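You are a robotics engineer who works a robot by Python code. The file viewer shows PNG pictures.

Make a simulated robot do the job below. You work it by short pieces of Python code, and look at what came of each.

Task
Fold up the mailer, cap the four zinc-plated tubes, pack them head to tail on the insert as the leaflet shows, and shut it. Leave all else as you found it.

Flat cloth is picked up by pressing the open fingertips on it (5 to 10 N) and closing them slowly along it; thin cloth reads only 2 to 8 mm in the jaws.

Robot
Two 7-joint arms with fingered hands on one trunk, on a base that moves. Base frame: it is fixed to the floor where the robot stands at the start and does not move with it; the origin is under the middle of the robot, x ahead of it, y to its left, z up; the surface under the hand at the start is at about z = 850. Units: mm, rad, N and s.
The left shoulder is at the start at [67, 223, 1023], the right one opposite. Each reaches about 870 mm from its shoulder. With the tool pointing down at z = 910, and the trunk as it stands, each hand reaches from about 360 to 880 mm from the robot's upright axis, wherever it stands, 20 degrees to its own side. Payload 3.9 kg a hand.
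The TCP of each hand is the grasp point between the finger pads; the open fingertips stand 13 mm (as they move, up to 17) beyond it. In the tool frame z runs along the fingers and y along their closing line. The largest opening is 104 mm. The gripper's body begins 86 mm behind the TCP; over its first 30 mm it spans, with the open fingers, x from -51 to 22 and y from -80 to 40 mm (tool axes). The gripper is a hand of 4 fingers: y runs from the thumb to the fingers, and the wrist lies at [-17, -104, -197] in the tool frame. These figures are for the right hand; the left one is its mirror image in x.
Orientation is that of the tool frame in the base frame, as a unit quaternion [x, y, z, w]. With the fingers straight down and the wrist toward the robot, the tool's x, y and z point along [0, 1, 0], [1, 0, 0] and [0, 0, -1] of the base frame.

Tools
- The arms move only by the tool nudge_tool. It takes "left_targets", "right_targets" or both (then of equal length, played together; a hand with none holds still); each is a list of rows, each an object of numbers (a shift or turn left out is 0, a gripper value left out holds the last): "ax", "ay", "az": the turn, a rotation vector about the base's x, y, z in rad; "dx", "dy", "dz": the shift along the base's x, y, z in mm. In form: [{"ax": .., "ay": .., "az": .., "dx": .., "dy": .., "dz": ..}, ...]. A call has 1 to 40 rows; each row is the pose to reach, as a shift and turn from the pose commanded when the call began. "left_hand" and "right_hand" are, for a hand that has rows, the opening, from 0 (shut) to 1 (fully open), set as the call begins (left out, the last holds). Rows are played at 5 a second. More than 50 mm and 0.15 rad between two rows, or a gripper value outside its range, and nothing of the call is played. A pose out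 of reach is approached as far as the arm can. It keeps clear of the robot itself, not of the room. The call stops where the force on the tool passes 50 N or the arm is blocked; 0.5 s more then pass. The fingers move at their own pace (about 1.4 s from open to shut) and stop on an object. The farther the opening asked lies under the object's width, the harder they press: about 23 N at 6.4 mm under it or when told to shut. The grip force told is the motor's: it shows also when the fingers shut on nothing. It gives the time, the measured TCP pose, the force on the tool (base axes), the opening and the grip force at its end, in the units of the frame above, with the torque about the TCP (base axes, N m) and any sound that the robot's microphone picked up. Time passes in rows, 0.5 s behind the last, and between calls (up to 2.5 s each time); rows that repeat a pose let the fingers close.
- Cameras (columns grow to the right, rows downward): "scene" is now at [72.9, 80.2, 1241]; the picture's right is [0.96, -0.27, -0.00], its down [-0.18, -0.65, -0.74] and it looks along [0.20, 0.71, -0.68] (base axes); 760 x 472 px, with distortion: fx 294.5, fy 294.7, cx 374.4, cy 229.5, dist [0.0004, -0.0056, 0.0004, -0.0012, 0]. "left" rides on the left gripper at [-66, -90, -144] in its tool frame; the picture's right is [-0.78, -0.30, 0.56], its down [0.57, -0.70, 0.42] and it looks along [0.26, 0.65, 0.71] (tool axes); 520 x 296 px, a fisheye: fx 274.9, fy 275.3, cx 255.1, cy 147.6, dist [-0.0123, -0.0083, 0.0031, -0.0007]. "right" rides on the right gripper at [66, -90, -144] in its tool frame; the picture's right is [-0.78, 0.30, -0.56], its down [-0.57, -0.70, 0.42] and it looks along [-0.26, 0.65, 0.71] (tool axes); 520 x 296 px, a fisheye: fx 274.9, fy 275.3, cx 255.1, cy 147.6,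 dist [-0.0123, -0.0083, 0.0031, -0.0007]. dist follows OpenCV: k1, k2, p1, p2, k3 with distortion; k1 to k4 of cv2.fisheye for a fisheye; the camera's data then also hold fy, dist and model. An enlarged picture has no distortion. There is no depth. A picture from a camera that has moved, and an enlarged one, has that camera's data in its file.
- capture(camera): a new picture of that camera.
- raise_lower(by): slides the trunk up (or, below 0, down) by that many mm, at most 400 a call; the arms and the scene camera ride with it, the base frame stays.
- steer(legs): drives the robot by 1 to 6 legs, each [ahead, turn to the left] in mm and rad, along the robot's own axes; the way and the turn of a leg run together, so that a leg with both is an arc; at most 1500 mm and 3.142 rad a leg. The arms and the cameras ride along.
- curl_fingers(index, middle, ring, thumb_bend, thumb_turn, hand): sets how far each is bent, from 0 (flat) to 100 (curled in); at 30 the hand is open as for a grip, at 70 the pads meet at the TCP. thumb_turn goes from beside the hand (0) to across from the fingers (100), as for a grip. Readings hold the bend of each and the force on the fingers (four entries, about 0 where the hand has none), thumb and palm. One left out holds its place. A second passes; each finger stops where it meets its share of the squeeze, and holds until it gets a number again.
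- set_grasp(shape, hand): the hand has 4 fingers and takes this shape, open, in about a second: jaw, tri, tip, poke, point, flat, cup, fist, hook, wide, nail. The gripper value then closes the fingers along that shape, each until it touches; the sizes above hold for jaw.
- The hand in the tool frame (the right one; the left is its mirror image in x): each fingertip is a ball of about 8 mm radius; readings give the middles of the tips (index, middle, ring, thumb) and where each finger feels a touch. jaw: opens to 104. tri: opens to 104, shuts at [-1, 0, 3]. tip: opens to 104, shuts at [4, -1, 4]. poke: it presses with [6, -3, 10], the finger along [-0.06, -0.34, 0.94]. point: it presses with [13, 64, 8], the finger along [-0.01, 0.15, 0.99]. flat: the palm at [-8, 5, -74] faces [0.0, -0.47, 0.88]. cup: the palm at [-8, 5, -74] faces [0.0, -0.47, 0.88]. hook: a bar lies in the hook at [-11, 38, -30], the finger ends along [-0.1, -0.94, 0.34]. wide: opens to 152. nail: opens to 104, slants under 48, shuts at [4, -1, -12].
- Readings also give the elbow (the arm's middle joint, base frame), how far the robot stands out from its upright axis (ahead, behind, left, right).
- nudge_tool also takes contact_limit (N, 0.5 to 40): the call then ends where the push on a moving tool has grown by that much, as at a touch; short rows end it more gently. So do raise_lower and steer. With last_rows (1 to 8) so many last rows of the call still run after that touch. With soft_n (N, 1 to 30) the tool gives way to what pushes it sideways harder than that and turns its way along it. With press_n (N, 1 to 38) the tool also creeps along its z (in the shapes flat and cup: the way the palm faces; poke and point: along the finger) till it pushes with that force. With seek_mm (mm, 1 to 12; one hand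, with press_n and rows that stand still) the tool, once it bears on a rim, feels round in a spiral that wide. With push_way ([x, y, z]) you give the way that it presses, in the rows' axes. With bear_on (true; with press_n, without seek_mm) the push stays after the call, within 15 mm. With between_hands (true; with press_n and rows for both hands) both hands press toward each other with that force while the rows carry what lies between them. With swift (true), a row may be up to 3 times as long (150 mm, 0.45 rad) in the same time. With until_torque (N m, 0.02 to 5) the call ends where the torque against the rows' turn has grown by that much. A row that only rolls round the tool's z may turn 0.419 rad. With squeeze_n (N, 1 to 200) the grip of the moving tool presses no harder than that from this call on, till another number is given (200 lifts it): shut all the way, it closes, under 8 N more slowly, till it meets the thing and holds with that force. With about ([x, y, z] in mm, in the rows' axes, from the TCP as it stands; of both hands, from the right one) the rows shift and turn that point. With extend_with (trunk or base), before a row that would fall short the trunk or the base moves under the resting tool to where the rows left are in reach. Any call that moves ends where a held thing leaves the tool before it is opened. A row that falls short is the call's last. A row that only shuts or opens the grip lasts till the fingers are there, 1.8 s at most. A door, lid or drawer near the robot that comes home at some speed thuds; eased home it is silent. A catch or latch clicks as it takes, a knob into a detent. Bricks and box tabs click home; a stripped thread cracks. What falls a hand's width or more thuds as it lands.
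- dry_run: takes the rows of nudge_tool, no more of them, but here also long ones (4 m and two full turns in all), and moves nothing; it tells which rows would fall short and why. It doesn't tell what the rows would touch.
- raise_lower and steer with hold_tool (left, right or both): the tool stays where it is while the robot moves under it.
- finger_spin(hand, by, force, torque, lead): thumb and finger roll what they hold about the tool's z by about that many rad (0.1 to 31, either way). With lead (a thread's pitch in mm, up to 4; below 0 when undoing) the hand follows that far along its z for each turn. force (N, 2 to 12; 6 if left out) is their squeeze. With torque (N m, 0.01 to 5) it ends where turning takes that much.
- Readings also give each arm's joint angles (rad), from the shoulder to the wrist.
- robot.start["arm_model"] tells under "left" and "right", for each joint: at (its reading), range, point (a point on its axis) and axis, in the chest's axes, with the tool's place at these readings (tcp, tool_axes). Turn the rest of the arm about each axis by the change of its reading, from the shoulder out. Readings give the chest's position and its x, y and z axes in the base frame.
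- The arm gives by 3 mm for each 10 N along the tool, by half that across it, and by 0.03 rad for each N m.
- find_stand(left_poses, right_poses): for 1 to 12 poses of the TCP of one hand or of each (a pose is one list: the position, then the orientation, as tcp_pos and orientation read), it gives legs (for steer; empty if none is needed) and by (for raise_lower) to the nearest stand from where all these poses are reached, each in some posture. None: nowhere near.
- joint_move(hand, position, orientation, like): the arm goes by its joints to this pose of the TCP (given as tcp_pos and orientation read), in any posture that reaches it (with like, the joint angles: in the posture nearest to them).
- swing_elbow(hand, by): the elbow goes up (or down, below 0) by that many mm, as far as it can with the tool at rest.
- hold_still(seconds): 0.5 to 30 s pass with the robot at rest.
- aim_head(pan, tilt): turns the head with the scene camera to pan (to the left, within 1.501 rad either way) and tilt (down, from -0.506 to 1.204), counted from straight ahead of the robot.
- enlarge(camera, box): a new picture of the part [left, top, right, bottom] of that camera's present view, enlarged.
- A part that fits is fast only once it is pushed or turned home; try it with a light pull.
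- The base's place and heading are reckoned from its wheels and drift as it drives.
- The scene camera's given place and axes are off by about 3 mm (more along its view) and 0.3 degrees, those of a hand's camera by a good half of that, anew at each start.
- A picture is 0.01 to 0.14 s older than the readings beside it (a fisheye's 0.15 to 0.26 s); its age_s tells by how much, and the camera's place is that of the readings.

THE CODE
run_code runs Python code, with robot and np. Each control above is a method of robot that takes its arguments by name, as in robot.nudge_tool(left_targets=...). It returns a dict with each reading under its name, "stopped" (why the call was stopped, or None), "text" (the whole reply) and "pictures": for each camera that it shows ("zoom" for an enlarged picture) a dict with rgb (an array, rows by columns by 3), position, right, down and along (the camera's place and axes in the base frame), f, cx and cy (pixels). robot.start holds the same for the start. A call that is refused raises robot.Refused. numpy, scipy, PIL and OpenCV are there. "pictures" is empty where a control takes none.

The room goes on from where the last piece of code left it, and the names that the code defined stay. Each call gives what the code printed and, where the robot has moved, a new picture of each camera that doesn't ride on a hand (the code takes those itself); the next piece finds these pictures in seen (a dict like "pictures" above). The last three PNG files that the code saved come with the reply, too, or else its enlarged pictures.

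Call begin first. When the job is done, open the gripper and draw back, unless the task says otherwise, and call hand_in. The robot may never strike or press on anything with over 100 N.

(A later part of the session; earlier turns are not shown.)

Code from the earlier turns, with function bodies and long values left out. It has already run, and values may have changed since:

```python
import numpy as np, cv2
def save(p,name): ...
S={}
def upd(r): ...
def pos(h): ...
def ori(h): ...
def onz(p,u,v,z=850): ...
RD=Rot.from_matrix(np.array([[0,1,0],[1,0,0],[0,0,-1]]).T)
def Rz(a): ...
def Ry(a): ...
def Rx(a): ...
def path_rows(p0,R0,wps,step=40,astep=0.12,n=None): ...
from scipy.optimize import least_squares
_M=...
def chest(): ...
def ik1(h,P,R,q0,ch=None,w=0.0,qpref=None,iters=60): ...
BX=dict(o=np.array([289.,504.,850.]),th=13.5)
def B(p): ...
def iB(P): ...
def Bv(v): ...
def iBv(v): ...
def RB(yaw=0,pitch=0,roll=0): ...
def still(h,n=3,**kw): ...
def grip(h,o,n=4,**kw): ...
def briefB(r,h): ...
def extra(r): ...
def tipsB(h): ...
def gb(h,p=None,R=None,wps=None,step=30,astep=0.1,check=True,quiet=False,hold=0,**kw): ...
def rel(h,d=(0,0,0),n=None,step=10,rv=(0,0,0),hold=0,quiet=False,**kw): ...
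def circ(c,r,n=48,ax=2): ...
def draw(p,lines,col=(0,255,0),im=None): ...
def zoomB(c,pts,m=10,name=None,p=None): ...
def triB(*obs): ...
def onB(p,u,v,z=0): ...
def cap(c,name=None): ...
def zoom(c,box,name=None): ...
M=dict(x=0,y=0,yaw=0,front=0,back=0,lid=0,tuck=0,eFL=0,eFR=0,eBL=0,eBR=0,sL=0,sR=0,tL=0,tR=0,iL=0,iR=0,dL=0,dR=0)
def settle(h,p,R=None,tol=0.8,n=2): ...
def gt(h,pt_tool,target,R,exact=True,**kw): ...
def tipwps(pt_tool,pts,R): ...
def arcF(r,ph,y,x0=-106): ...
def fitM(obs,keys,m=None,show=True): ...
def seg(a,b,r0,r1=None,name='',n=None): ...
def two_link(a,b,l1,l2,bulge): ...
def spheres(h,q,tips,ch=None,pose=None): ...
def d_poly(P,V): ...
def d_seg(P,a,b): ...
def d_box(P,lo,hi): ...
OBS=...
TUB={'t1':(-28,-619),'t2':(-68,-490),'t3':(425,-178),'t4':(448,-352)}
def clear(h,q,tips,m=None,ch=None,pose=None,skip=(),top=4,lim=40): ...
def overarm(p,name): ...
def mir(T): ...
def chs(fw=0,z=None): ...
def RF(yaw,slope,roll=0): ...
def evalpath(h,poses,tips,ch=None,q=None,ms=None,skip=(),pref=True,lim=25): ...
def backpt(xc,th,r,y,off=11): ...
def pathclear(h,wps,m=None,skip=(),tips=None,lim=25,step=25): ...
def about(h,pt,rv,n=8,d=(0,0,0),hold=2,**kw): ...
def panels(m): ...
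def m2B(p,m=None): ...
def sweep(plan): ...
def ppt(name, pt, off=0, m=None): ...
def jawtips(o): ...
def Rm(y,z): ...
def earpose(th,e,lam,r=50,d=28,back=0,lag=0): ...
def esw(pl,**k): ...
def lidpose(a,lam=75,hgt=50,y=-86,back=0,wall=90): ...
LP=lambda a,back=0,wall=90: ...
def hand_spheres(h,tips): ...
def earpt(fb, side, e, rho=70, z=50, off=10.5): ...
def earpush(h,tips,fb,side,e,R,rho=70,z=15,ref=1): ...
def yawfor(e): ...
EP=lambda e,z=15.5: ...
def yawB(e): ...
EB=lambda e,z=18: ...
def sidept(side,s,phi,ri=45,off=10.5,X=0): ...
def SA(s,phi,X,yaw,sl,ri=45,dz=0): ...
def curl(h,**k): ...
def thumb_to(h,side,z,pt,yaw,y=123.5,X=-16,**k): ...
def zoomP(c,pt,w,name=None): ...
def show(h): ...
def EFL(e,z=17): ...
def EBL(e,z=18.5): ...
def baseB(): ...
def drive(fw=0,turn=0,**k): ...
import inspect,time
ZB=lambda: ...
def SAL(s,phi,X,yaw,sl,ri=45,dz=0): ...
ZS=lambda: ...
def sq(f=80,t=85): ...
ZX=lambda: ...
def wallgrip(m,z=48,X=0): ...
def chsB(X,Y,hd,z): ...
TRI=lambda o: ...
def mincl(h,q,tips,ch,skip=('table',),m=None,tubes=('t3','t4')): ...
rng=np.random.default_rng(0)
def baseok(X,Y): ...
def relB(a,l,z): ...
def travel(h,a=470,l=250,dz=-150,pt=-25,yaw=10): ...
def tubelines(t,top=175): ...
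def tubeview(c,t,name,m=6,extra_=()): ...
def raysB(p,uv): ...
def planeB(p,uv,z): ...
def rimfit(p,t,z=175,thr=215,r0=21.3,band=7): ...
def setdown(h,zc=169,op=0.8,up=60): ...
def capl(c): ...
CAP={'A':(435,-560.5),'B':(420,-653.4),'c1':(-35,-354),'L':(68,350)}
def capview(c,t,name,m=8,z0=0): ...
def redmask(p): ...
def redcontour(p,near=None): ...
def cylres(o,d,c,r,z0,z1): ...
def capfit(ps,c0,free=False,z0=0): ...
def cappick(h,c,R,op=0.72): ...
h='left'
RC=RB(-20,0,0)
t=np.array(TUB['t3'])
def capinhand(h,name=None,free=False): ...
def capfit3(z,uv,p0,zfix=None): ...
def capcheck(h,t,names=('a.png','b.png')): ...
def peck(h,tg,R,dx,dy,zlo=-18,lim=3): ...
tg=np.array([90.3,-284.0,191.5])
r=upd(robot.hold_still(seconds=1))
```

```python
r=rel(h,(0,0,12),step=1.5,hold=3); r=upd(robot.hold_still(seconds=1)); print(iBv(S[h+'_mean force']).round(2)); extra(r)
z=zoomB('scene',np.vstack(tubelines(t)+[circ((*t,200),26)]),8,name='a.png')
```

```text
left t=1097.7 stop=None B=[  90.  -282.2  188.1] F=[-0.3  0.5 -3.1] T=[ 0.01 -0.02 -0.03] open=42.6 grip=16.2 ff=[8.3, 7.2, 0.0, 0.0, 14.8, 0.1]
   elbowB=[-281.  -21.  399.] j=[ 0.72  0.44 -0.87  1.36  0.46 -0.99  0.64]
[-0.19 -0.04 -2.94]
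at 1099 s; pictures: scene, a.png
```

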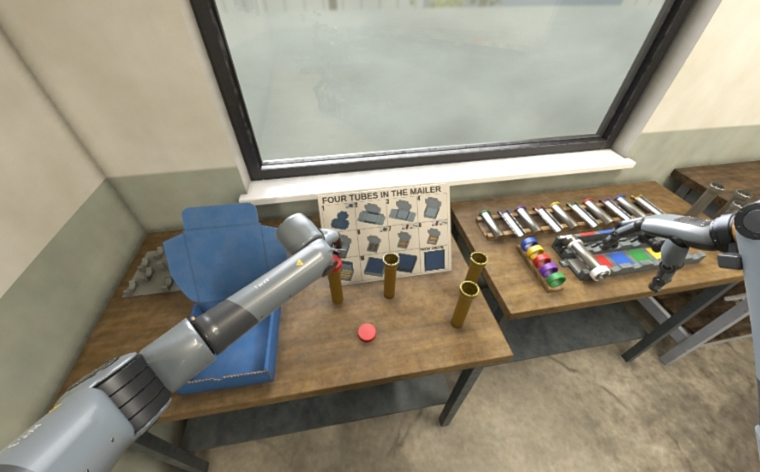

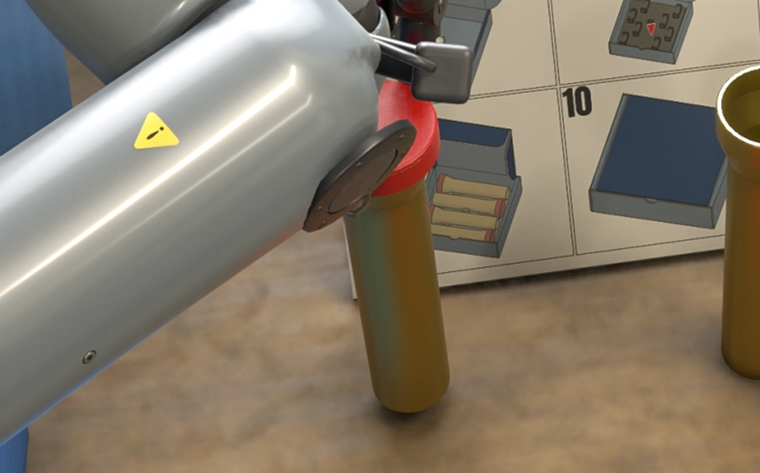

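```python
p=setdown('left',176,op=0.75); TUB['t3']=tuple(p[:2].round(1))
gb('left',wps=[((60,-230,300),RC),((-10,-60,380),RB(-15,0,0))],step=30,quiet=True)
z=capview('scene',CAP['c1'],'a.png'); f=capfit([z],CAP['c1']); print(f); CAP['c1']=tuple(f[0])
h='right'; RR=RB(25,0,0); c=np.array([*CAP['c1'],0])
w=[((-100,-650,380),RB(15,0,0)),(c+[-10,-20,330],RR),(c+[0,0,100],RR)]; pathclear(h,w+[(c+[0,0,12],RR)],M,lim=60,skip=('cap1',)); print(iB(chest()[0]))
```

```text
left t=1101.4 stop=stopped in row 8 (left hand): the force on the tool changed by as much as was asked; the commanded pose now lies on the row's line, as far along as the tool got B=[  91.5 -282.5  175.1] F=[ 0.1 -0.  -0.5] T=[-0.03  0.02  0.  ] open=42.6 grip=15.7 ff=[8.1, 8.0, 0.1, 0.1, 15.4, 0.0]
   elbowB=[-281.  -24.  395.] j=[ 0.71  0.42 -0.88  1.32  0.45 -0.96  0.64]
  >> stopped in row 8 (left hand): the force on the tool changed by as much as was asked; the commanded pose now lies on the row's line, as far along as the tool got
(array([ -33.34, -359.34]), 0.13)
  path right margin 0.22 err 0.0 q [ 0.3  0.3 -0.9  1.2  0.1 -0.7  0.5] [(-2, 'table', 'middle_t')]
[-585.215 -304.712  582.8  ]
at 1108 s; pictures: scene, a.png
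```

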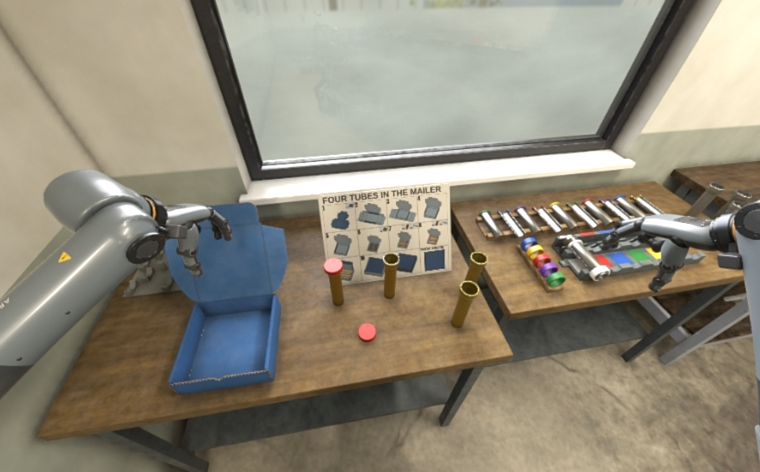

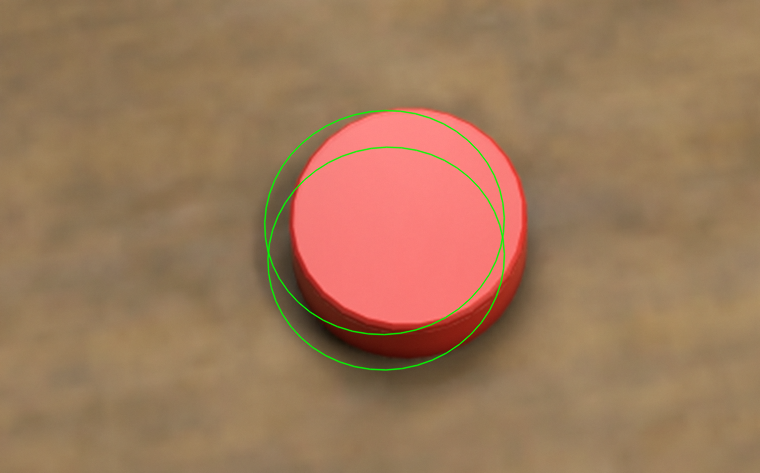

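```python
def cappick(h,c,R,op=0.7,zs=40):
    c=np.array([*c,0.]); grip(h,op,n=1)
    gb(h,c+[0,0,zs],R,step=15,quiet=True,hold=1); settle(h,c+[0,0,zs],R)
    r=gb(h,c+[0,0,18],R,step=5,contact_limit=2.5,hold=1); assert not r['stopped']
    grip(h,0.58,n=4)
    r=rel(h,(0,0,-10),step=1,contact_limit=2,hold=1); print(tipsB(h).round(1)[[0,1,3]].tolist(),S[h+'_finger forces'])
    assert iB(pos(h))[2]<14.5
    r=grip(h,0,n=5,squeeze_n=9); briefB(r,h); print(S[h+'_fingertips'],tipsB(h).round(1)[[0,1,3]].tolist())
    return iB(pos(h))
gb(h,wps=w,step=30,hold=3)
z=capview('right',CAP['c1'],'a.png'); print(capfit([z],CAP['c1']))
Pg=cappick(h,CAP['c1'],RR)
rel(h,(0,0,40),step=8,hold=2); z=capview('right',CAP['c1'],'b.png',m=20,z0=40)
```

```text
right t=1113.5 stop=None B=[ -32.4 -361.6  100.9] F=[-0.1 -0.8 -0.1] T=[ 0.01  0.03 -0.04] open=85.4 grip=0.2 ff=[0.1, 0.1, 0.0, 0.1, 0.1, 0.0]
   elbowB=[-412. -607.  325.] j=[ 0.32  0.35 -0.81  1.55  0.2  -0.92  0.45]
(array([ -32.74, -361.25]), 0.08)
right settled [ -31.5 -360.8   39.9]
right t=1119.0 stop=None B=[ -32.1 -357.9   17.9] F=[-0.3 -0.3 -1.1] T=[-0.02  0.01  0.01] open=73.6 grip=0.0 ff=[0.0, 0.0, 0.0, 0.1, 0.1, 0.0]
   elbowB=[-410. -582.  322.] j=[ 0.32  0.25 -0.84  1.24  0.15 -0.68  0.45]
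right t=1122.3 stop=stopped in row 7 (right hand): the force on the tool changed by as much as was asked; the commanded pose now lies on the row's line, as far along as the tool got B=[ -32.6 -357.8   13.2] F=[-0.1 -0.2  0.3] T=[ 0.01 -0.02 -0.02] open=60.7 grip=0.0 ff=[0.1, 0.6, 0.0, 0.0, 0.1, 0.0]
   elbowB=[-408. -580.  321.] j=[ 0.32  0.24 -0.85  1.22  0.14 -0.66  0.45]
  >> stopped in row 7 (right hand): the force on the tool changed by as much as was asked; the commanded pose now lies on the row's line, as far along as the tool got
[[-3.2, -332.6, 9.3], [7.0, -351.6, 9.2], [-68.5, -374.0, 9.2]] [0.1, 0.6, 0.0, 0.0, 0.1, 0.0]
right t=1124.0 stop=None B=[ -32.5 -358.    13.3] F=[ 0.1 -0.   0.8] T=[-0.02  0.01 -0.04] open=43.8 grip=8.9 ff=[4.7, 4.5, 0.0, 0.0, 9.8, 0.0]
   elbowB=[-408. -580.  321.] j=[ 0.33  0.24 -0.85  1.22  0.14 -0.66  0.45]
[[9.4, 28.9, 3.8], [-11.1, 28.2, 5.2], [-29.9, -7.4, -60.4], [0.1, -32.9, 3.0]] [[-10.3, -337.2, 9.5], [-2.2, -356.0, 8.2], [-62.3, -371.9, 10.2]]
right t=1125.5 stop=None B=[ -32.9 -359.6   51.9] F=[-0.9  0.1  0.4] T=[0. 0. 0.] open=43.7 grip=9.2 ff=[4.4, 4.2, 0.0, 0.1, 8.6, 0.1]
   elbowB=[-413. -593.  322.] j=[ 0.31  0.3  -0.83  1.39  0.17 -0.78  0.44]
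at 1126 s; pictures: scene, a.png, b.png
```

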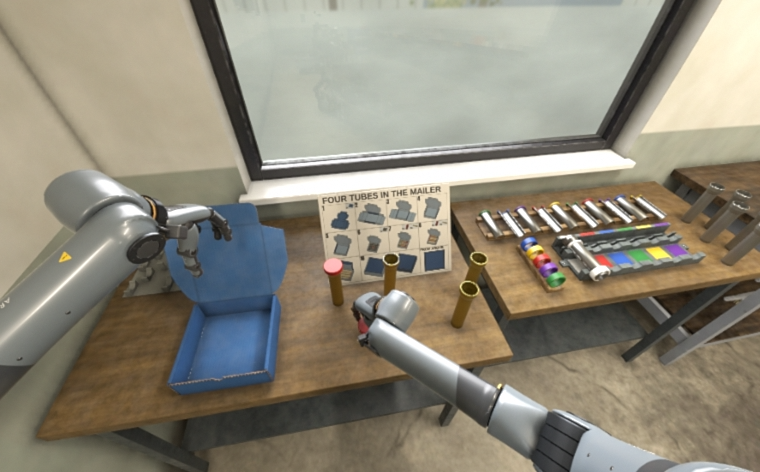

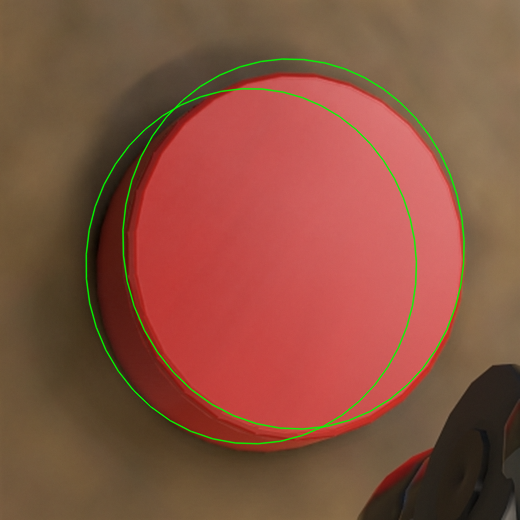

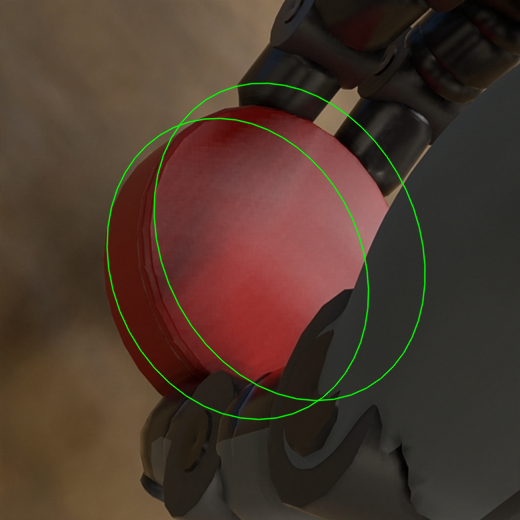

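```python
def redmask(p):
    im=cv2.GaussianBlur(p['rgb'].astype(np.float32),(0,0),1.0); R_,G_,B_=im[...,0],im[...,1],im[...,2]
    return ((R_-G_>2.0*np.maximum(G_-B_,0)+12)&(R_>1.28*G_)).astype(np.uint8)
def capmeasure(h,t,R,zg=13.0):
    s=1 if h=='left' else -1; off=Rz(np.degrees(np.arctan2(*iBv(R.apply([0,1,0]))[[1,0]]))).apply([-40,s*45,0])
    a=np.array([*t,0])+off; gb(h,a+[0,0,215],R,step=20,hold=4,quiet=True)
    z1=zoomB(h,np.vstack(tubelines(t)),6); f=rimfit(z1,t,thr=170); save(draw(z1,[circ((*f[0],175),f[1])]),'a.png')
    z2,uv,o,d=capinhand(h); p=iB(pos(h))
    g=capfit3(z2,uv,p-[0,0,zg],p[2]-zg); c=np.array([*g[0],p[2]-zg]); im=draw(z2,[circ(c,26),circ(c+[0,0,13],26)]); save(im,'b.png')
    T=np.array(S[h+'_fingertips'])[[0,1,3]]; A=np.c_[2*T[:,:2],np.ones(3)]; cc=np.linalg.solve(A,(T[:,:2]**2).sum(1))[:2]; tipoff=iBv(ori(h).apply([*cc,0]))[:2]
    tg=f[0]-(g[0]-p[:2]); print('rim',f,'cap',g,'cam off',(g[0]-p[:2]).round(1),'tip off',tipoff.round(1),'target',tg.round(1),'scene-based',(np.array(t)-tipoff).round(1))
    return tg,np.array(t)-tipoff
t=np.array(TUB['t4']); RC=RB(25,0,0)
gb(h,wps=[((-35,-400,150),RR),((-20,-450,240),RC)],step=25,quiet=True)
tg1,tg2=capmeasure(h,t,RC,Pg[2])
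```

```text
rim (array([  89.8, -448.2]), np.float64(22.1), 36) cap (array([  71.63, -505.74]), 89, 162) cam off [ 1.4 -1.1] tip off [-1.3 -0.4] target [  88.4 -447.1] scene-based [  90.1 -446.6]
at 1130 s; pictures: scene, a.png, b.png
```

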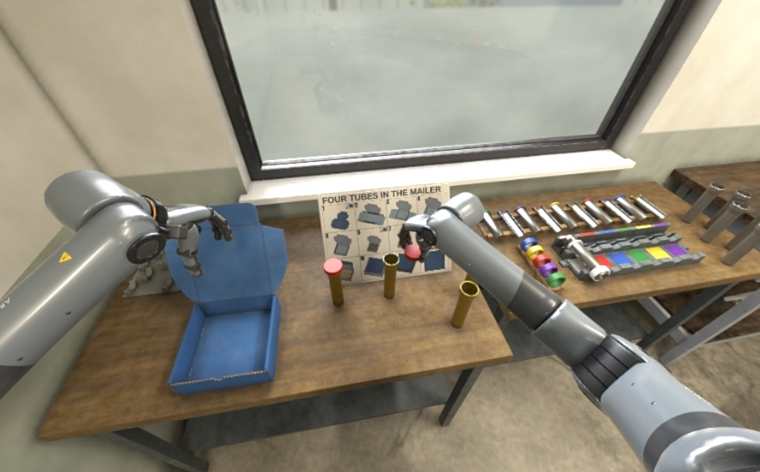

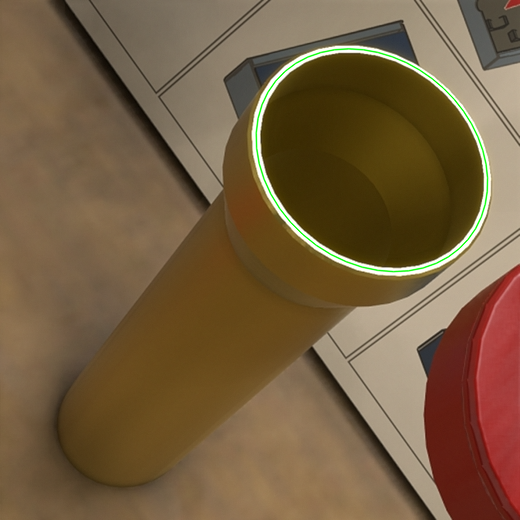

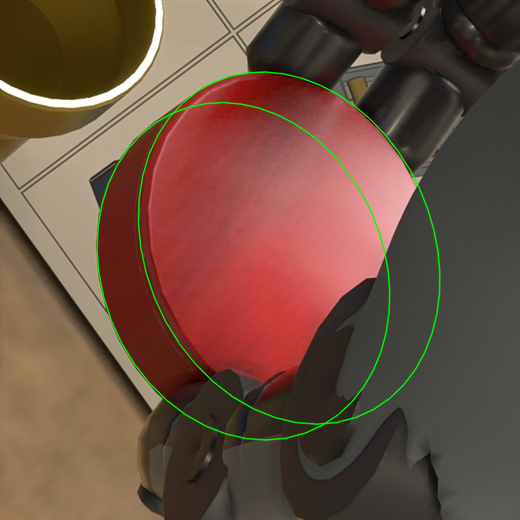

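```python
def capon(h,tg,R,zg=13.0,tries=((0,0),(1.5,0),(-1.5,0),(0,1.5),(0,-1.5))):
    z0=175+zg+4
    for d in tries:
        a=np.array([tg[0]+d[0],tg[1]+d[1],z0]); p=iB(pos(h))
        if p[2]<z0-1: rel(h,(0,0,z0+1-p[2]),step=3,quiet=True)
        else: gb(h,a+[0,0,14],R,step=12,quiet=True)
        gb(h,a,R,hold=2,quiet=True,step=6); settle(h,a,R,tol=0.8,n=2)
        e=a-iB(pos(h)); e[2]=0
        r=rel(h,e*0.7+[0,0,-20],step=0.8,contact_limit=3,quiet=True); p=iB(pos(h)); print(d,p.round(1),iBv(S[h+'_ft_force']).round(1))
        if p[2]<175+zg-6: return True
    return False
def caphome(h):
    r=still(h,10,press_n=16,push_way=[0,0,-1],squeeze_n=16); extra(r); briefB(r,h)
    for i in range(3):
        r=rel(h,(0,0,10),step=1.5,hold=2,quiet=True)
        if iB(pos(h))[2]>184: break
    r=upd(robot.hold_still(seconds=1)); extra(r); F=iBv(S[h+'_mean force']); print('lifted',iB(pos(h)).round(1),F.round(2)); return F[2]<-2
ok=capon(h,(tg1+tg2)/2,RC,Pg[2]); print(ok)
if ok: print(caphome(h))
zs,zh=capcheck(h,t)
```

```text
right settled [  91.3 -447.7  193.7]
  >> heard: snap
  >> stopped in row 26 (right hand): the force on the tool changed by as much as was asked; the commanded pose now lies on the row's line, as far along as the tool got
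(0, 0) [  89.  -446.1  176.6] [ 0.9 -0.6  2.1]
True
right t=1142.0 stop=None B=[  89.8 -445.2  174.3] F=[ 0.8 -2.1 16.2] T=[-0.01  0.02 -0.02] open=43.4 grip=16.3 ff=[8.6, 9.7, 0.1, 0.1, 17.5, 0.1]
   elbowB=[-331. -620.  379.] j=[ 0.62  0.42 -0.65  1.31  0.59 -0.93  0.17]
lifted [  87.6 -448.1  192.8] [ 0.12  0.12 -3.27]
True
at 1149 s; pictures: scene, a.png, b.png
```

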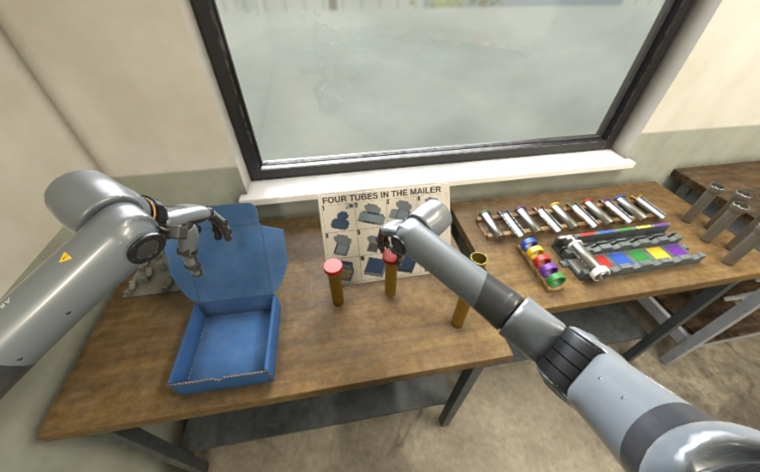

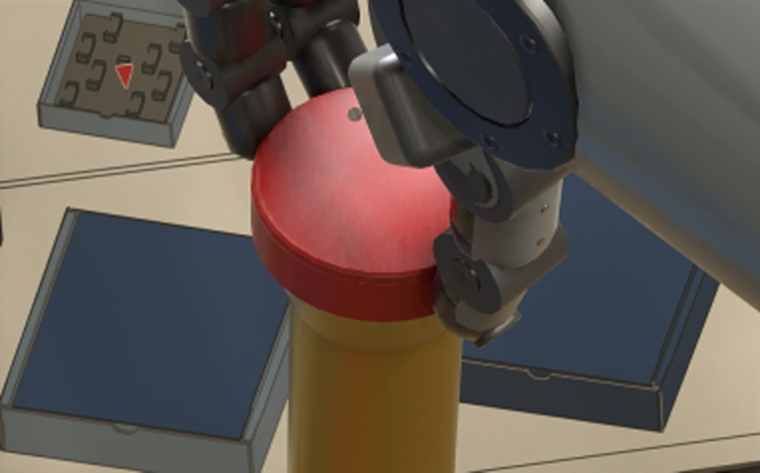

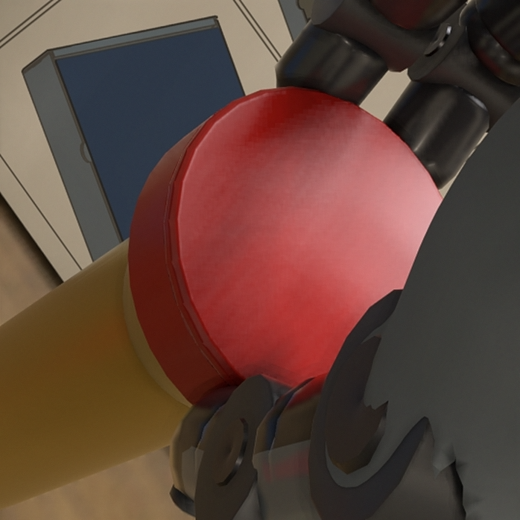

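```python
p=setdown('right',176,op=0.75); TUB['t4']=tuple(p[:2].round(1))
gb('right',wps=[((70,-470,300),RC),((0,-520,400),RB(10,0,0))],step=30,quiet=True)
OBS.pop('cap1',None); OBS.pop('capL',None)
TRI=lambda o:[[10,7+o/2,4],[-11,7+o/2,4],[-30,-7,-60],[0,-9-o/2,3]]
OBS['table2']=lambda P:d_box(P,(-30,-2000,-90),(520,-778,0))
OBS['rack']=lambda P:d_box(P,(255,-2000,0),(425,-843,65))
out=[]; t0=time.time(); rg=_M['right']['rg']
while time.time()-t0<50:
    X=rng.uniform(-460,-290); Y=rng.uniform(-1150,-750); hd=rng.uniform(40,80); zs_=rng.uniform(230,480)
    if not baseok(X,Y): continue
    yaw=rng.uniform(55,110); pt=rng.uniform(-9,-4); ro=rng.uniform(-12,0)
    R=Rz(BX['th']+yaw)*Ry(pt)*Rx(ro)*RD; ch=chsB(X,Y,hd,zs_); P=B((*CAP['A'],14)); w=P+R.apply([-17,-103,-197]); sh=ch[0]+ch[1]@[67,-223,0]
    if np.linalg.norm(w-sh)>615: continue
    q,e=ik1('right',P,R,np.array([0.6,0.9,-0.2,1.1,1.2,-1.0,-0.5])+rng.normal(0,0.25,7),ch,iters=30)
    if e>0.003: continue
    mg=np.minimum(q-rg[:,0],rg[:,1]-q).min()
    if mg<0.2: continue
    cl=mincl('right',q,TRI(70),ch,tubes=('t1','t2')); out.append((cl,round(X),round(Y),round(hd),round(zs_),round(yaw),round(pt),round(ro),float(round(mg,2)),q.round(1).tolist()))
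out.sort(key=lambda a:-a[0][0]); print(len(out))
for o in out[:16]: print(o)
```

```text
right t=1151.6 stop=stopped in row 8 (right hand): the force on the tool changed by as much as was asked; the commanded pose now lies on the row's line, as far along as the tool got B=[  87.8 -446.5  177.6] F=[-0.1 -0.2 -1.3] T=[-0.02 -0.03  0.  ] open=42.1 grip=15.9 ff=[7.1, 8.1, 0.0, 0.1, 14.7, 0.0]
   elbowB=[-332. -623.  380.] j=[ 0.61  0.43 -0.64  1.33  0.6  -0.96  0.17]
  >> stopped in row 8 (right hand): the force on the tool changed by as much as was asked; the commanded pose now lies on the row's line, as far along as the tool got
2106
((22, 'sill', 'palm'), -304, -988, 67, 297, 94, -6, -12, 1.17, [0.6, 1.2, -0.5, 1.2, 1.5, -0.8, -0.6])
((22, 'sill', 'palm'), -297, -1047, 71, 265, 93, -6, -12, 0.97, [0.6, 0.9, -0.1, 1.1, 1.1, -1.0, -0.6])
((21, 'sill', 'palm'), -305, -1021, 65, 291, 90, -9, -12, 1.04, [0.7, 0.8, -0.2, 1.1, 1.1, -0.9, -0.6])
((21, 'sill', 'palm'), -353, -955, 72, 232, 89, -7, -12, 1.09, [0.4, 1.3, -0.2, 1.2, 1.5, -0.9, -0.6])
((21, 'sill', 'palm'), -308, -989, 78, 346, 89, -6, -12, 1.21, [0.1, 1.1, -0.0, 1.3, 1.3, -0.8, -0.5])
((21, 'sill', 'palm'), -331, -1013, 74, 244, 94, -9, -11, 0.92, [0.5, 1.0, 0.0, 1.1, 1.2, -1.1, -0.7])
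((21, 'sill', 'palm'), -322, -990, 68, 281, 92, -6, -11, 1.02, [0.6, 1.0, -0.2, 1.1, 1.3, -1.0, -0.6])
((21, 'sill', 'palm'), -305, -993, 75, 295, 94, -9, -11, 1.0, [0.3, 1.0, 0.1, 1.3, 1.2, -1.0, -0.7])
((21, 'sill', 'palm'), -343, -988, 78, 267, 93, -6, -11, 0.9, [0.4, 1.1, 0.2, 1.1, 1.2, -1.1, -0.8])
((21, 'sill', 'palm'), -303, -1024, 78, 359, 94, -8, -11, 1.06, [0.3, 1.1, -0.2, 1.1, 1.5, -0.8, -0.8])
((20, 'sill', 'palm'), -348, -989, 78, 336, 86, -8, -11, 1.06, [0.3, 1.3, -0.3, 1.1, 1.6, -0.7, -0.6])
((20, 'sill', 'palm'), -327, -1009, 79, 337, 91, -8, -11, 1.04, [0.3, 1.1, 0.0, 1.1, 1.4, -0.9, -0.7])
((20, 'sill', 'w7'), -297, -1033, 75, 276, 97, -5, -11, 0.92, [0.5, 1.0, -0.0, 1.1, 1.2, -1.1, -0.7])
((20, 'sill', 'palm'), -294, -1026, 75, 303, 89, -4, -11, 1.01, [0.4, 1.0, -0.1, 1.2, 1.1, -1.0, -0.5])
((20, 'sill', 'palm'), -296, -1034, 80, 236, 86, -7, -12, 1.1, [0.2, 1.3, -0.0, 1.4, 1.2, -0.9, -0.3])
((20, 'sill', 'palm'), -301, -1036, 72, 361, 84, -9, -11, 1.03, [0.5, 0.8, 0.0, 1.1, 0.9, -0.9, -0.5])
at 1157 s; pictures: scene
```

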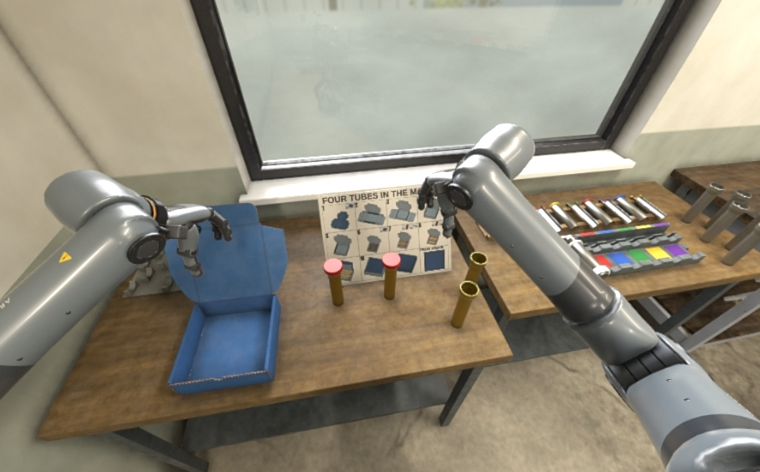

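```python
for h in('left','right'):
    p,R=travel(h,545,230,-175,-3,12); pathclear(h,[(p,R)],M); gb(h,p,R,step=30,quiet=True)
upd(robot.aim_head(pan=-1.45,tilt=0.7)); p=cap('scene','a.png')
L=[[(-582,-305,-850),(-420,-1280,-850),(-325,-1000,-850)],circ((-420,-1280,-850),300),circ((-325,-1000,-850),300)]
save(draw(p,L),'a.png')
```

```text
path left margin 0.25 err 0.0 q [ 0.4  1.  -0.3  2.3  0.8 -1.4  0.6] []
  path right margin 0.26 err 0.0 q [ 0.3  0.8 -0.2  2.2  0.7 -1.6  0.5] []
at 1161 s; pictures: scene, a.png
```

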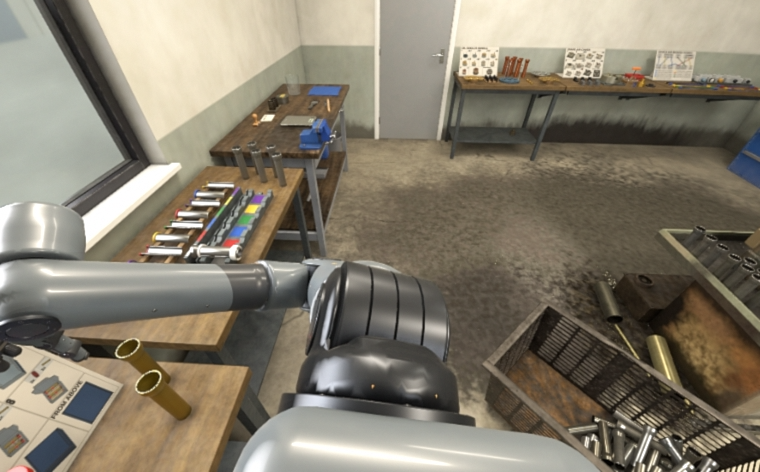

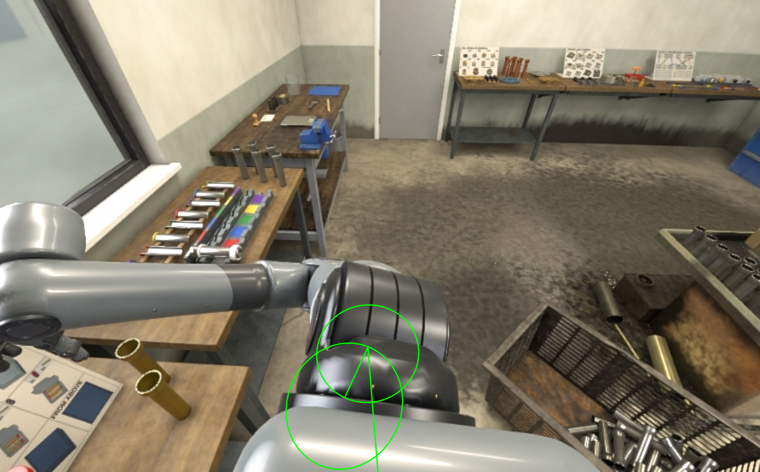

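```python
print('crate foot',onB(p,487,401,-850).round())
for zz in(-400,-500,-600): print(zz,onB(p,484,363,zz).round(),onB(p,548,305,zz).round(),onB(p,600,462,zz).round())
print('table2 front',onB(p,222,348,0).round(),onB(p,303,168,0).round(),'our corner',onB(p,250,366,0).round(),'bench leg',onB(p,322,254,-850).round())
```

```text
crate foot [-1063. -1027.  -850.]
-400 [ -937. -1001.  -400.] [-1310. -1312.  -400.] [-1250.  -689.  -400.]
-500 [ -971. -1052.  -500.] [-1375. -1388.  -500.] [-1310.  -714.  -500.]
-600 [-1005. -1102.  -600.] [-1440. -1464.  -600.] [-1370.  -738.  -600.]
table2 front [ -57. -794.   -0.] [  -18. -1866.     0.] our corner [-158. -749.    0.] bench leg [    9. -2032.  -850.]
at 1161 s; pictures: none, as the robot has not moved
```

```python
upd(robot.aim_head(pan=0,tilt=0.8))
drive(0,-78); X,Y,hd=baseB(); d=(-1275-Y)/np.sin(np.radians(hd)); print('will end at',X+d*np.cos(np.radians(hd)))
drive(d,0); drive(0,72-baseB()[2])
upd(robot.aim_head(pan=-0.5,tilt=0.7)); p=cap('scene')
def sceneL():
    L=[[(150,-250,0),(155,-670,0),(302,-668,263),(295,-248,263.),(150,-250,0)],[(-178,400,0),(-158,-745,0),(530,-725,0)]]
    for k,t in TUB.items(): L+=tubelines(t)
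    for k in 'AB': L+=[circ((*CAP[k],13),26)]
    return L
save(draw(p,sceneL()),'a.png')
```

```text
drive 0 -78 None [-581.  -305.2  -83.2]
will end at -465.3583512960004
drive 976.6703798697794 0 None [ -468.3 -1253.    -82.6]
drive 0 154.6 None [ -470.4 -1252.4    71.6]
at 1180 s; pictures: scene, a.png
```

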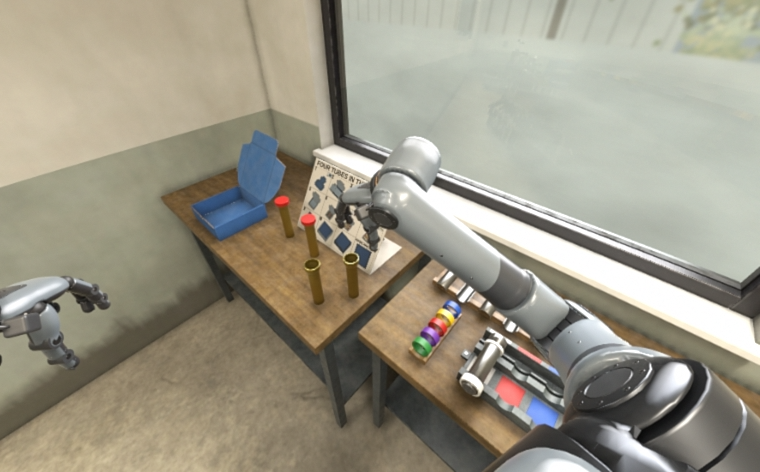

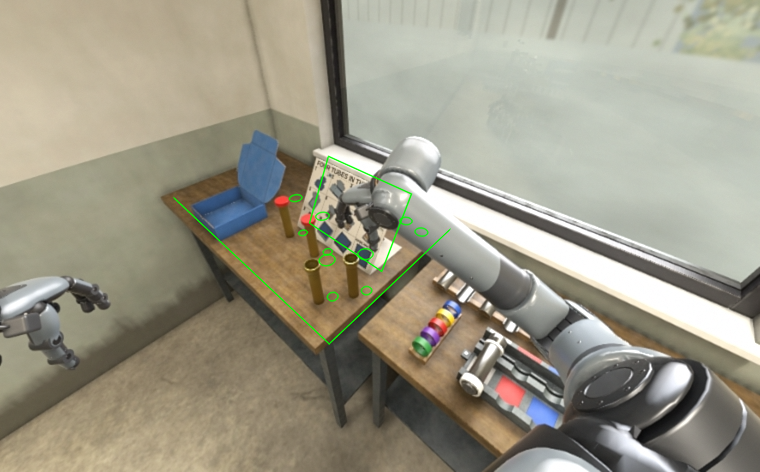

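```python
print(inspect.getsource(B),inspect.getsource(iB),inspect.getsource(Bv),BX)
z=zoom('scene',(260,180,400,360),'a.png')
```

```text
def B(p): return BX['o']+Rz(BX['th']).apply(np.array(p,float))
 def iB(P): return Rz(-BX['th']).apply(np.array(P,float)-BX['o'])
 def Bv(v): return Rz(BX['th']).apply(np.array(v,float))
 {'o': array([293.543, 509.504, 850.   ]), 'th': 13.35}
at 1180 s; pictures: a.png
```

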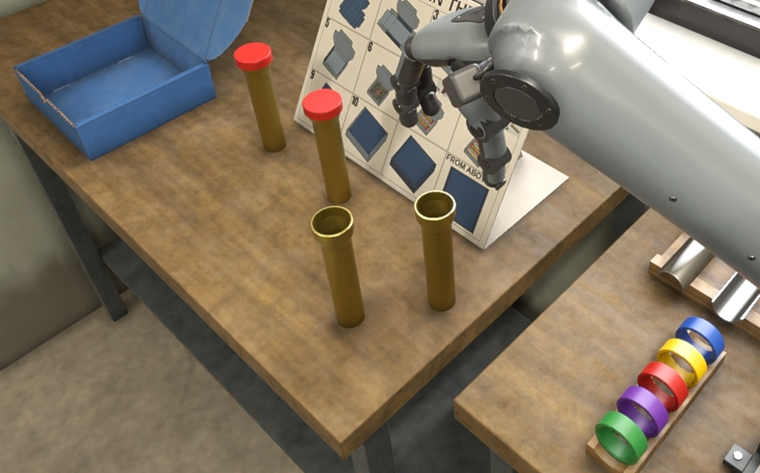

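```python
def reloc(obs,apply=True):
    A=np.array([o[0][:2] for o in obs],float); P=np.array([onz(o[1],o[2],o[3],850+o[0][2])[:2] for o in obs]); w=np.array([o[4] if len(o)>4 else 1 for o in obs],float)
    f=lambda x:((Rz(x[2]).apply(np.c_[A,np.zeros(len(A))])[:,:2]+x[:2]-P)*w[:,None]).ravel()
    s=least_squares(f,[*BX['o'][:2],BX['th']]); b0=baseB()
    if apply: BX['o']=np.array([*s.x[:2],850.]); BX['th']=float(s.x[2])
    print('reloc',b0,'->',baseB(),'res',(s.fun.reshape(-1,2)/w[:,None]).round(1).tolist())
reloc([((*TUB['t1'],175),z,332,221),((*TUB['t2'],175),z,435,206),((*TUB['t3'],177),z,253,51),((*TUB['t4'],177),z,322,99),((-158,-747,0),z,341,445,.5),(m2B((-111,-113,0)),z,91,160,.5),((153,-671,0),z,484,250,.5)])
p=cap('scene'); z=zoom('scene',(260,180,400,360)); save(draw(z,sceneL()),'a.png')
print('t2 leg',onB(p,378,427,-850).round(),'our leg',onB(p,341,426,-850).round(),'t2 corner',onB(z,454,400,0).round(),'plate',onB(z,569,177,1).round(),'rack',onB(z,650,268,0).round())
```

```text
reloc [ -470.4 -1252.4    71.5] -> [ -431.2 -1271.     71.3] res [[-0.6, 2.7], [0.3, 4.7], [1.7, -3.7], [0.6, -3.9], [-3.3, 2.9], [-4.2, -5.0], [-0.7, 2.8]]
t2 leg [   9. -851. -850.] our leg [-110. -715. -850.] t2 corner [ -34. -803.    0.] plate [ 344. -670.    1.] rack [ 280. -859.    0.]
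at 1180 s; pictures: a.png
```

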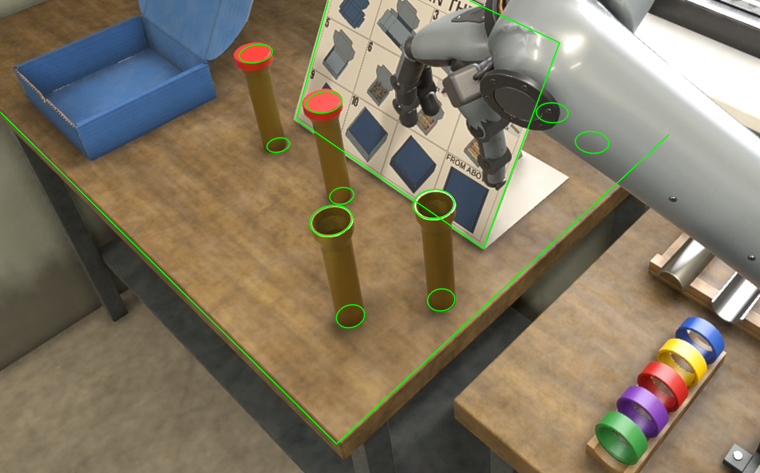

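```python
drive(285,0); 
h='right'; print(np.round(S[h+'_joint angles'],2))
def RG(yaw,pt,ro): return Rz(BX['th']+yaw)*Ry(pt)*Rx(ro)*RD
RA=RG(90,-6,-10)
OBS['table2']=lambda P:d_box(P,(-36,-2000,-90),(520,-785,0))
OBS['rack']=lambda P:d_box(P,(265,-2000,0),(425,-848,65))
OBS['fixt']=lambda P:d_box(P,(20,-1700,0),(250,-1090,100))
w=[((200,-740,420),RG(80,-6,-3)),((380,-770,330),RG(88,-6,-8))]; pathclear(h,w,M,lim=80,tips=TRI(70))
for zz in (330,300,270):
    ch=chs(0,zz); print(zz)
    evalpath(h,[(np.array(p_),RA) for p_ in[(395,-770,100),(410,-700,60),(*CAP['B'],14),(430,-600,45),(*CAP['A'],14)]],TRI(70),ch,q=[0.5,1.1,-0.2,1.2,1.3,-0.9,-0.6],ms=None,skip=('table',),lim=50)
```

```text
drive 285 0 None [ -343.7 -1013.5    71.5]
[ 0.33  0.77 -0.16  2.25  0.68 -1.58  0.48]
  path right margin 0.1 err 0.0 q [-0.1  0.8  0.6  1.7  1.2 -1.3 -0.6] []
330
0 e 0.0 mg 0.79 6 [-0.2  1.   0.6  1.7  1.3 -1.2 -0.6] el [  124. -1122.   194.] [(35, 'rack', 'thumb_t'), (39, 'fixt', 'elbow')]
1 e 0.0 mg 0.91 6 [ 0.   1.   0.3  1.5  1.3 -1.1 -0.6] el [  142. -1068.   194.] [(42, 'fixt', 'elbow'), (46, 'sill', 'ring')]
2 e 0.001 mg 1.01 6 [ 0.2  1.   0.1  1.3  1.2 -1.  -0.7] el [  145. -1019.   187.] [(37, 'sill', 'palm')]
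3 e 0.001 mg 0.97 6 [ 0.5  1.   0.   1.1  1.2 -1.  -0.7] el [ 153. -963.  209.] [(20, 'leaflet', 'w6'), (25, 'sill', 'palm')]
4 e 0.0 mg 0.77 4 [ 0.7  0.9 -0.1  0.8  1.2 -1.  -0.8] el [ 143. -905.  220.] [(19, 'leaflet', 'fore'), (19, 'sill', 'palm')]
300
0 e 0.0 mg 0.72 6 [-0.2  1.   0.6  1.7  1.3 -1.3 -0.6] el [  129. -1116.   167.] [(12, 'fixt', 'elbow'), (35, 'rack', 'thumb_t')]
1 e 0.001 mg 0.85 6 [ 0.   1.1  0.4  1.5  1.3 -1.2 -0.6] el [  146. -1066.   171.] [(19, 'fixt', 'elbow'), (47, 'sill', 'ring')]
2 e 0.001 mg 0.95 6 [ 0.2  1.   0.2  1.3  1.2 -1.1 -0.7] el [  149. -1021.   164.] [(36, 'sill', 'palm'), (40, 'fixt', 'elbow'), (44, 'rings', 'elbow')]
3 e 0.001 mg 0.92 6 [ 0.5  1.   0.   1.1  1.2 -1.1 -0.7] el [ 157. -964.  187.] [(20, 'leaflet', 'w6'), (25, 'sill', 'palm')]
4 e 0.0 mg 0.84 4 [ 0.7  0.9 -0.1  0.9  1.2 -1.  -0.8] el [ 148. -912.  195.] [(19, 'sill', 'palm'), (22, 'leaflet', 'fore')]
270
0 e 0.0 mg 0.64 6 [-0.2  1.1  0.7  1.7  1.3 -1.4 -0.6] el [  135. -1108.   143.] [(-12, 'fixt', 'elbow'), (35, 'rack', 'thumb_t')]
1 e 0.001 mg 0.79 6 [ 0.   1.1  0.4  1.5  1.3 -1.2 -0.6] el [  150. -1062.   148.] [(0, 'fixt', 'elbow'), (36, 'rings', 'elbow'), (47, 'sill', 'ring')]
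2 e 0.001 mg 0.9 6 [ 0.2  1.1  0.2  1.4  1.2 -1.1 -0.6] el [  153. -1021.   142.] [(22, 'rings', 'elbow'), (26, 'fixt', 'elbow'), (36, 'sill', 'palm'), (49, 'rack', 'elbow')]
3 e 0.001 mg 0.87 6 [ 0.5  1.1  0.   1.2  1.2 -1.1 -0.6] el [ 161. -964.  167.] [(20, 'leaflet', 'w6'), (25, 'sill', 'palm'), (47, 'rings', 'elbow')]
4 e 0.0 mg 0.89 4 [ 0.7  1.  -0.1  0.9  1.2 -1.1 -0.7] el [ 152. -916.  173.] [(19, 'sill', 'palm'), (25, 'leaflet', 'fore')]
at 1183 s; pictures: scene
```

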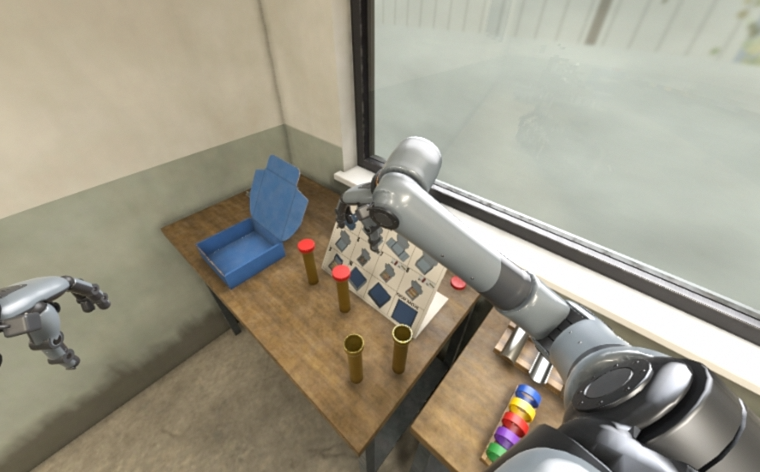

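```python
w=[((250,-620,420),RG(72,-6,-3)),((390,-750,410),RG(88,-6,-8))]; pathclear(h,w,M,lim=80,tips=TRI(70))
gb(h,wps=w,step=30); print(iB(chest()[0]))
r=upd(robot.raise_lower(by=float(345-iB(chest()[0])[2]),contact_limit=8)); briefB(r,h); extra(r); print(iB(chest()[0]),iB(pos('left')))
print(clear(h,S[h+'_joint angles'],S[h+'_fingertips'],lim=80))
upd(robot.aim_head(pan=-0.85,tilt=0.45)); pr=cap('right'); save(draw(pr,sceneL()),'a.png')
```

```text
path right margin 0.27 err 0.0 q [-0.   1.   0.6  1.7  1.2 -1.4 -0.5] []
right t=1186.2 stop=None B=[ 388.6 -751.   413.8] F=[-0.5  0.  -0.1] T=[0.01 0.03 0.  ] open=80.6 grip=0.0 ff=[0.1, 0.0, 0.0, 0.0, 0.0, 0.0]
   elbowB=[  131. -1075.   436.] j=[-0.01  0.97  0.65  1.7   1.22 -1.45 -0.55]
[ -344.988 -1011.329   584.1  ]
right t=1201.7 stop=None B=[ 387.7 -750.4  175.3] F=[ 0.2  0.1 -0.1] T=[0.01 0.01 0.  ] open=80.6 grip=0.0 ff=[0.1, 0.1, 0.0, 0.0, 0.0, 0.0]
   elbowB=[  132. -1075.   196.] j=[-0.    0.96  0.65  1.7   1.21 -1.45 -0.55]
[ -343.818 -1012.023   347.   ] [-385.713 -420.959  169.6  ]
[(43, 'fixt', 'elbow'), (78, 'leaflet', 'index')]
at 1203 s; pictures: scene, a.png
```

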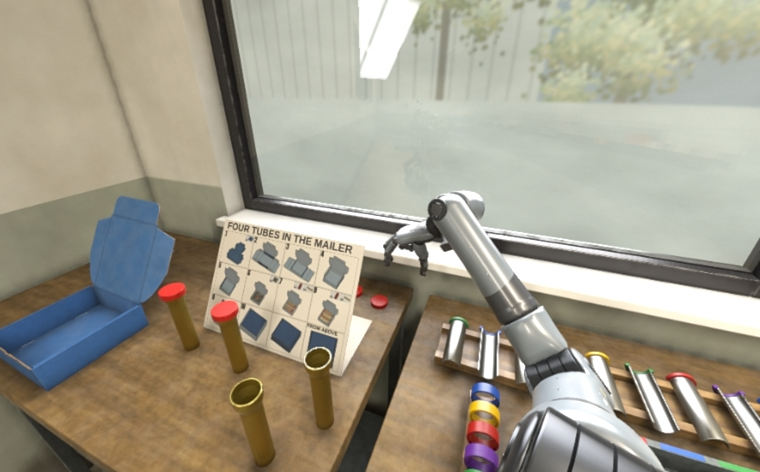

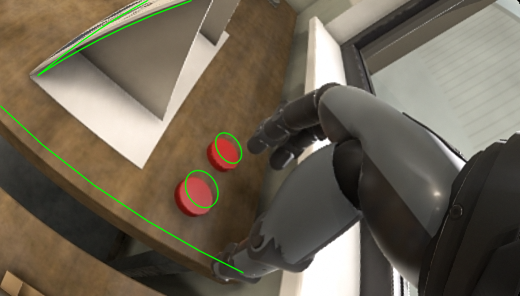

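```python
ps=cap('scene')
za=zoom('right',(20,0,280,240),'a.png'); zb=zoom('scene',(300,225,440,385),'b.png')
print('strut',onB(pr,163,120,2).round(),onB(pr,215,44,2).round(),'plate',onB(pr,141,168,1).round(),onB(pr,229,36,1).round(),onB(pr,30,73,1).round())
for k,uv in dict(A=(224,153),B=(196,195)).items():
    c=onB(pr,*uv,10)[:2]; z=zoomB('right',np.vstack([circ((*c,14),26),circ((*c,0),26)]),8); f=capfit([z],c); print(k,f); CAP[k]=tuple(f[0])
print('sill corner',triB((pr,309,19),(ps,216,219)))
```

```text
strut [ 328. -592.    2.] [ 319. -336.    2.] plate [ 339. -676.    1.] [ 332. -261.    1.] [ 146. -676.    1.]
A (array([ 433.91, -575.66]), 0.23)
B (array([ 416.92, -667.77]), 0.2)
sill corner (array([492.6,  57.2, 113.7]), [14.4, 14.4])
at 1203 s; pictures: a.png, b.png
```

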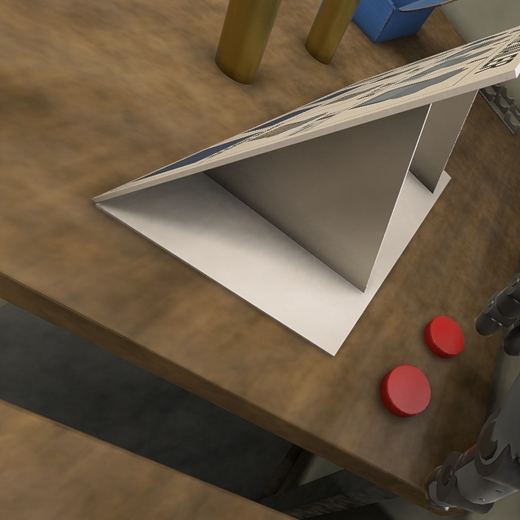

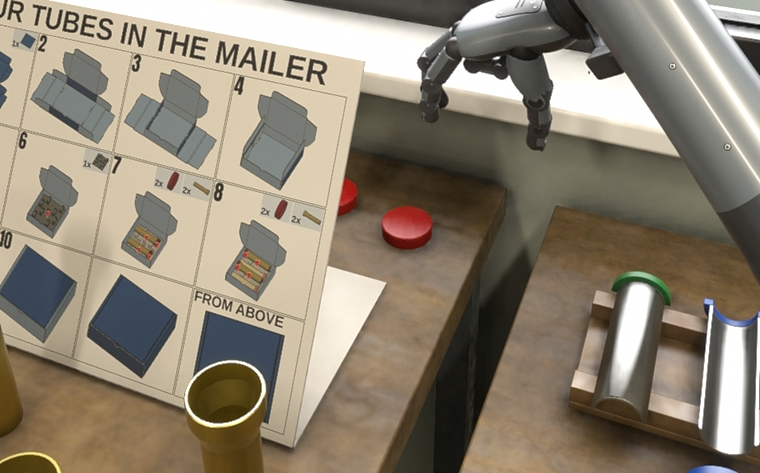

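```python
OBS['leaflet']=lambda P:np.minimum(np.minimum(d_poly(P,np.array([(143,-258,0),(147,-677,0),(296,-675,263),(290,-256,263.)])),d_box(P,(146,-676,0),(340,-258,3))),d_poly(P,np.array([(150,-592,0),(330,-592,0),(294,-592,255.)])))-2
SL=[[(470+9,-300,zz),(470+27,-900,zz)] for zz in(108,150)]+[[(507+9,-300,0),(507+27,-900,0)],[(147,-677,0),(296,-675,263),(290,-256,263.)]]
zc=zoom('right',(230,0,400,150)); save(draw(zc,SL),'a.png'); zd=zoom('scene',(340,230,440,320)); save(draw(zd,SL),'b.png')
```

```text
at 1203 s; pictures: a.png, b.png
```

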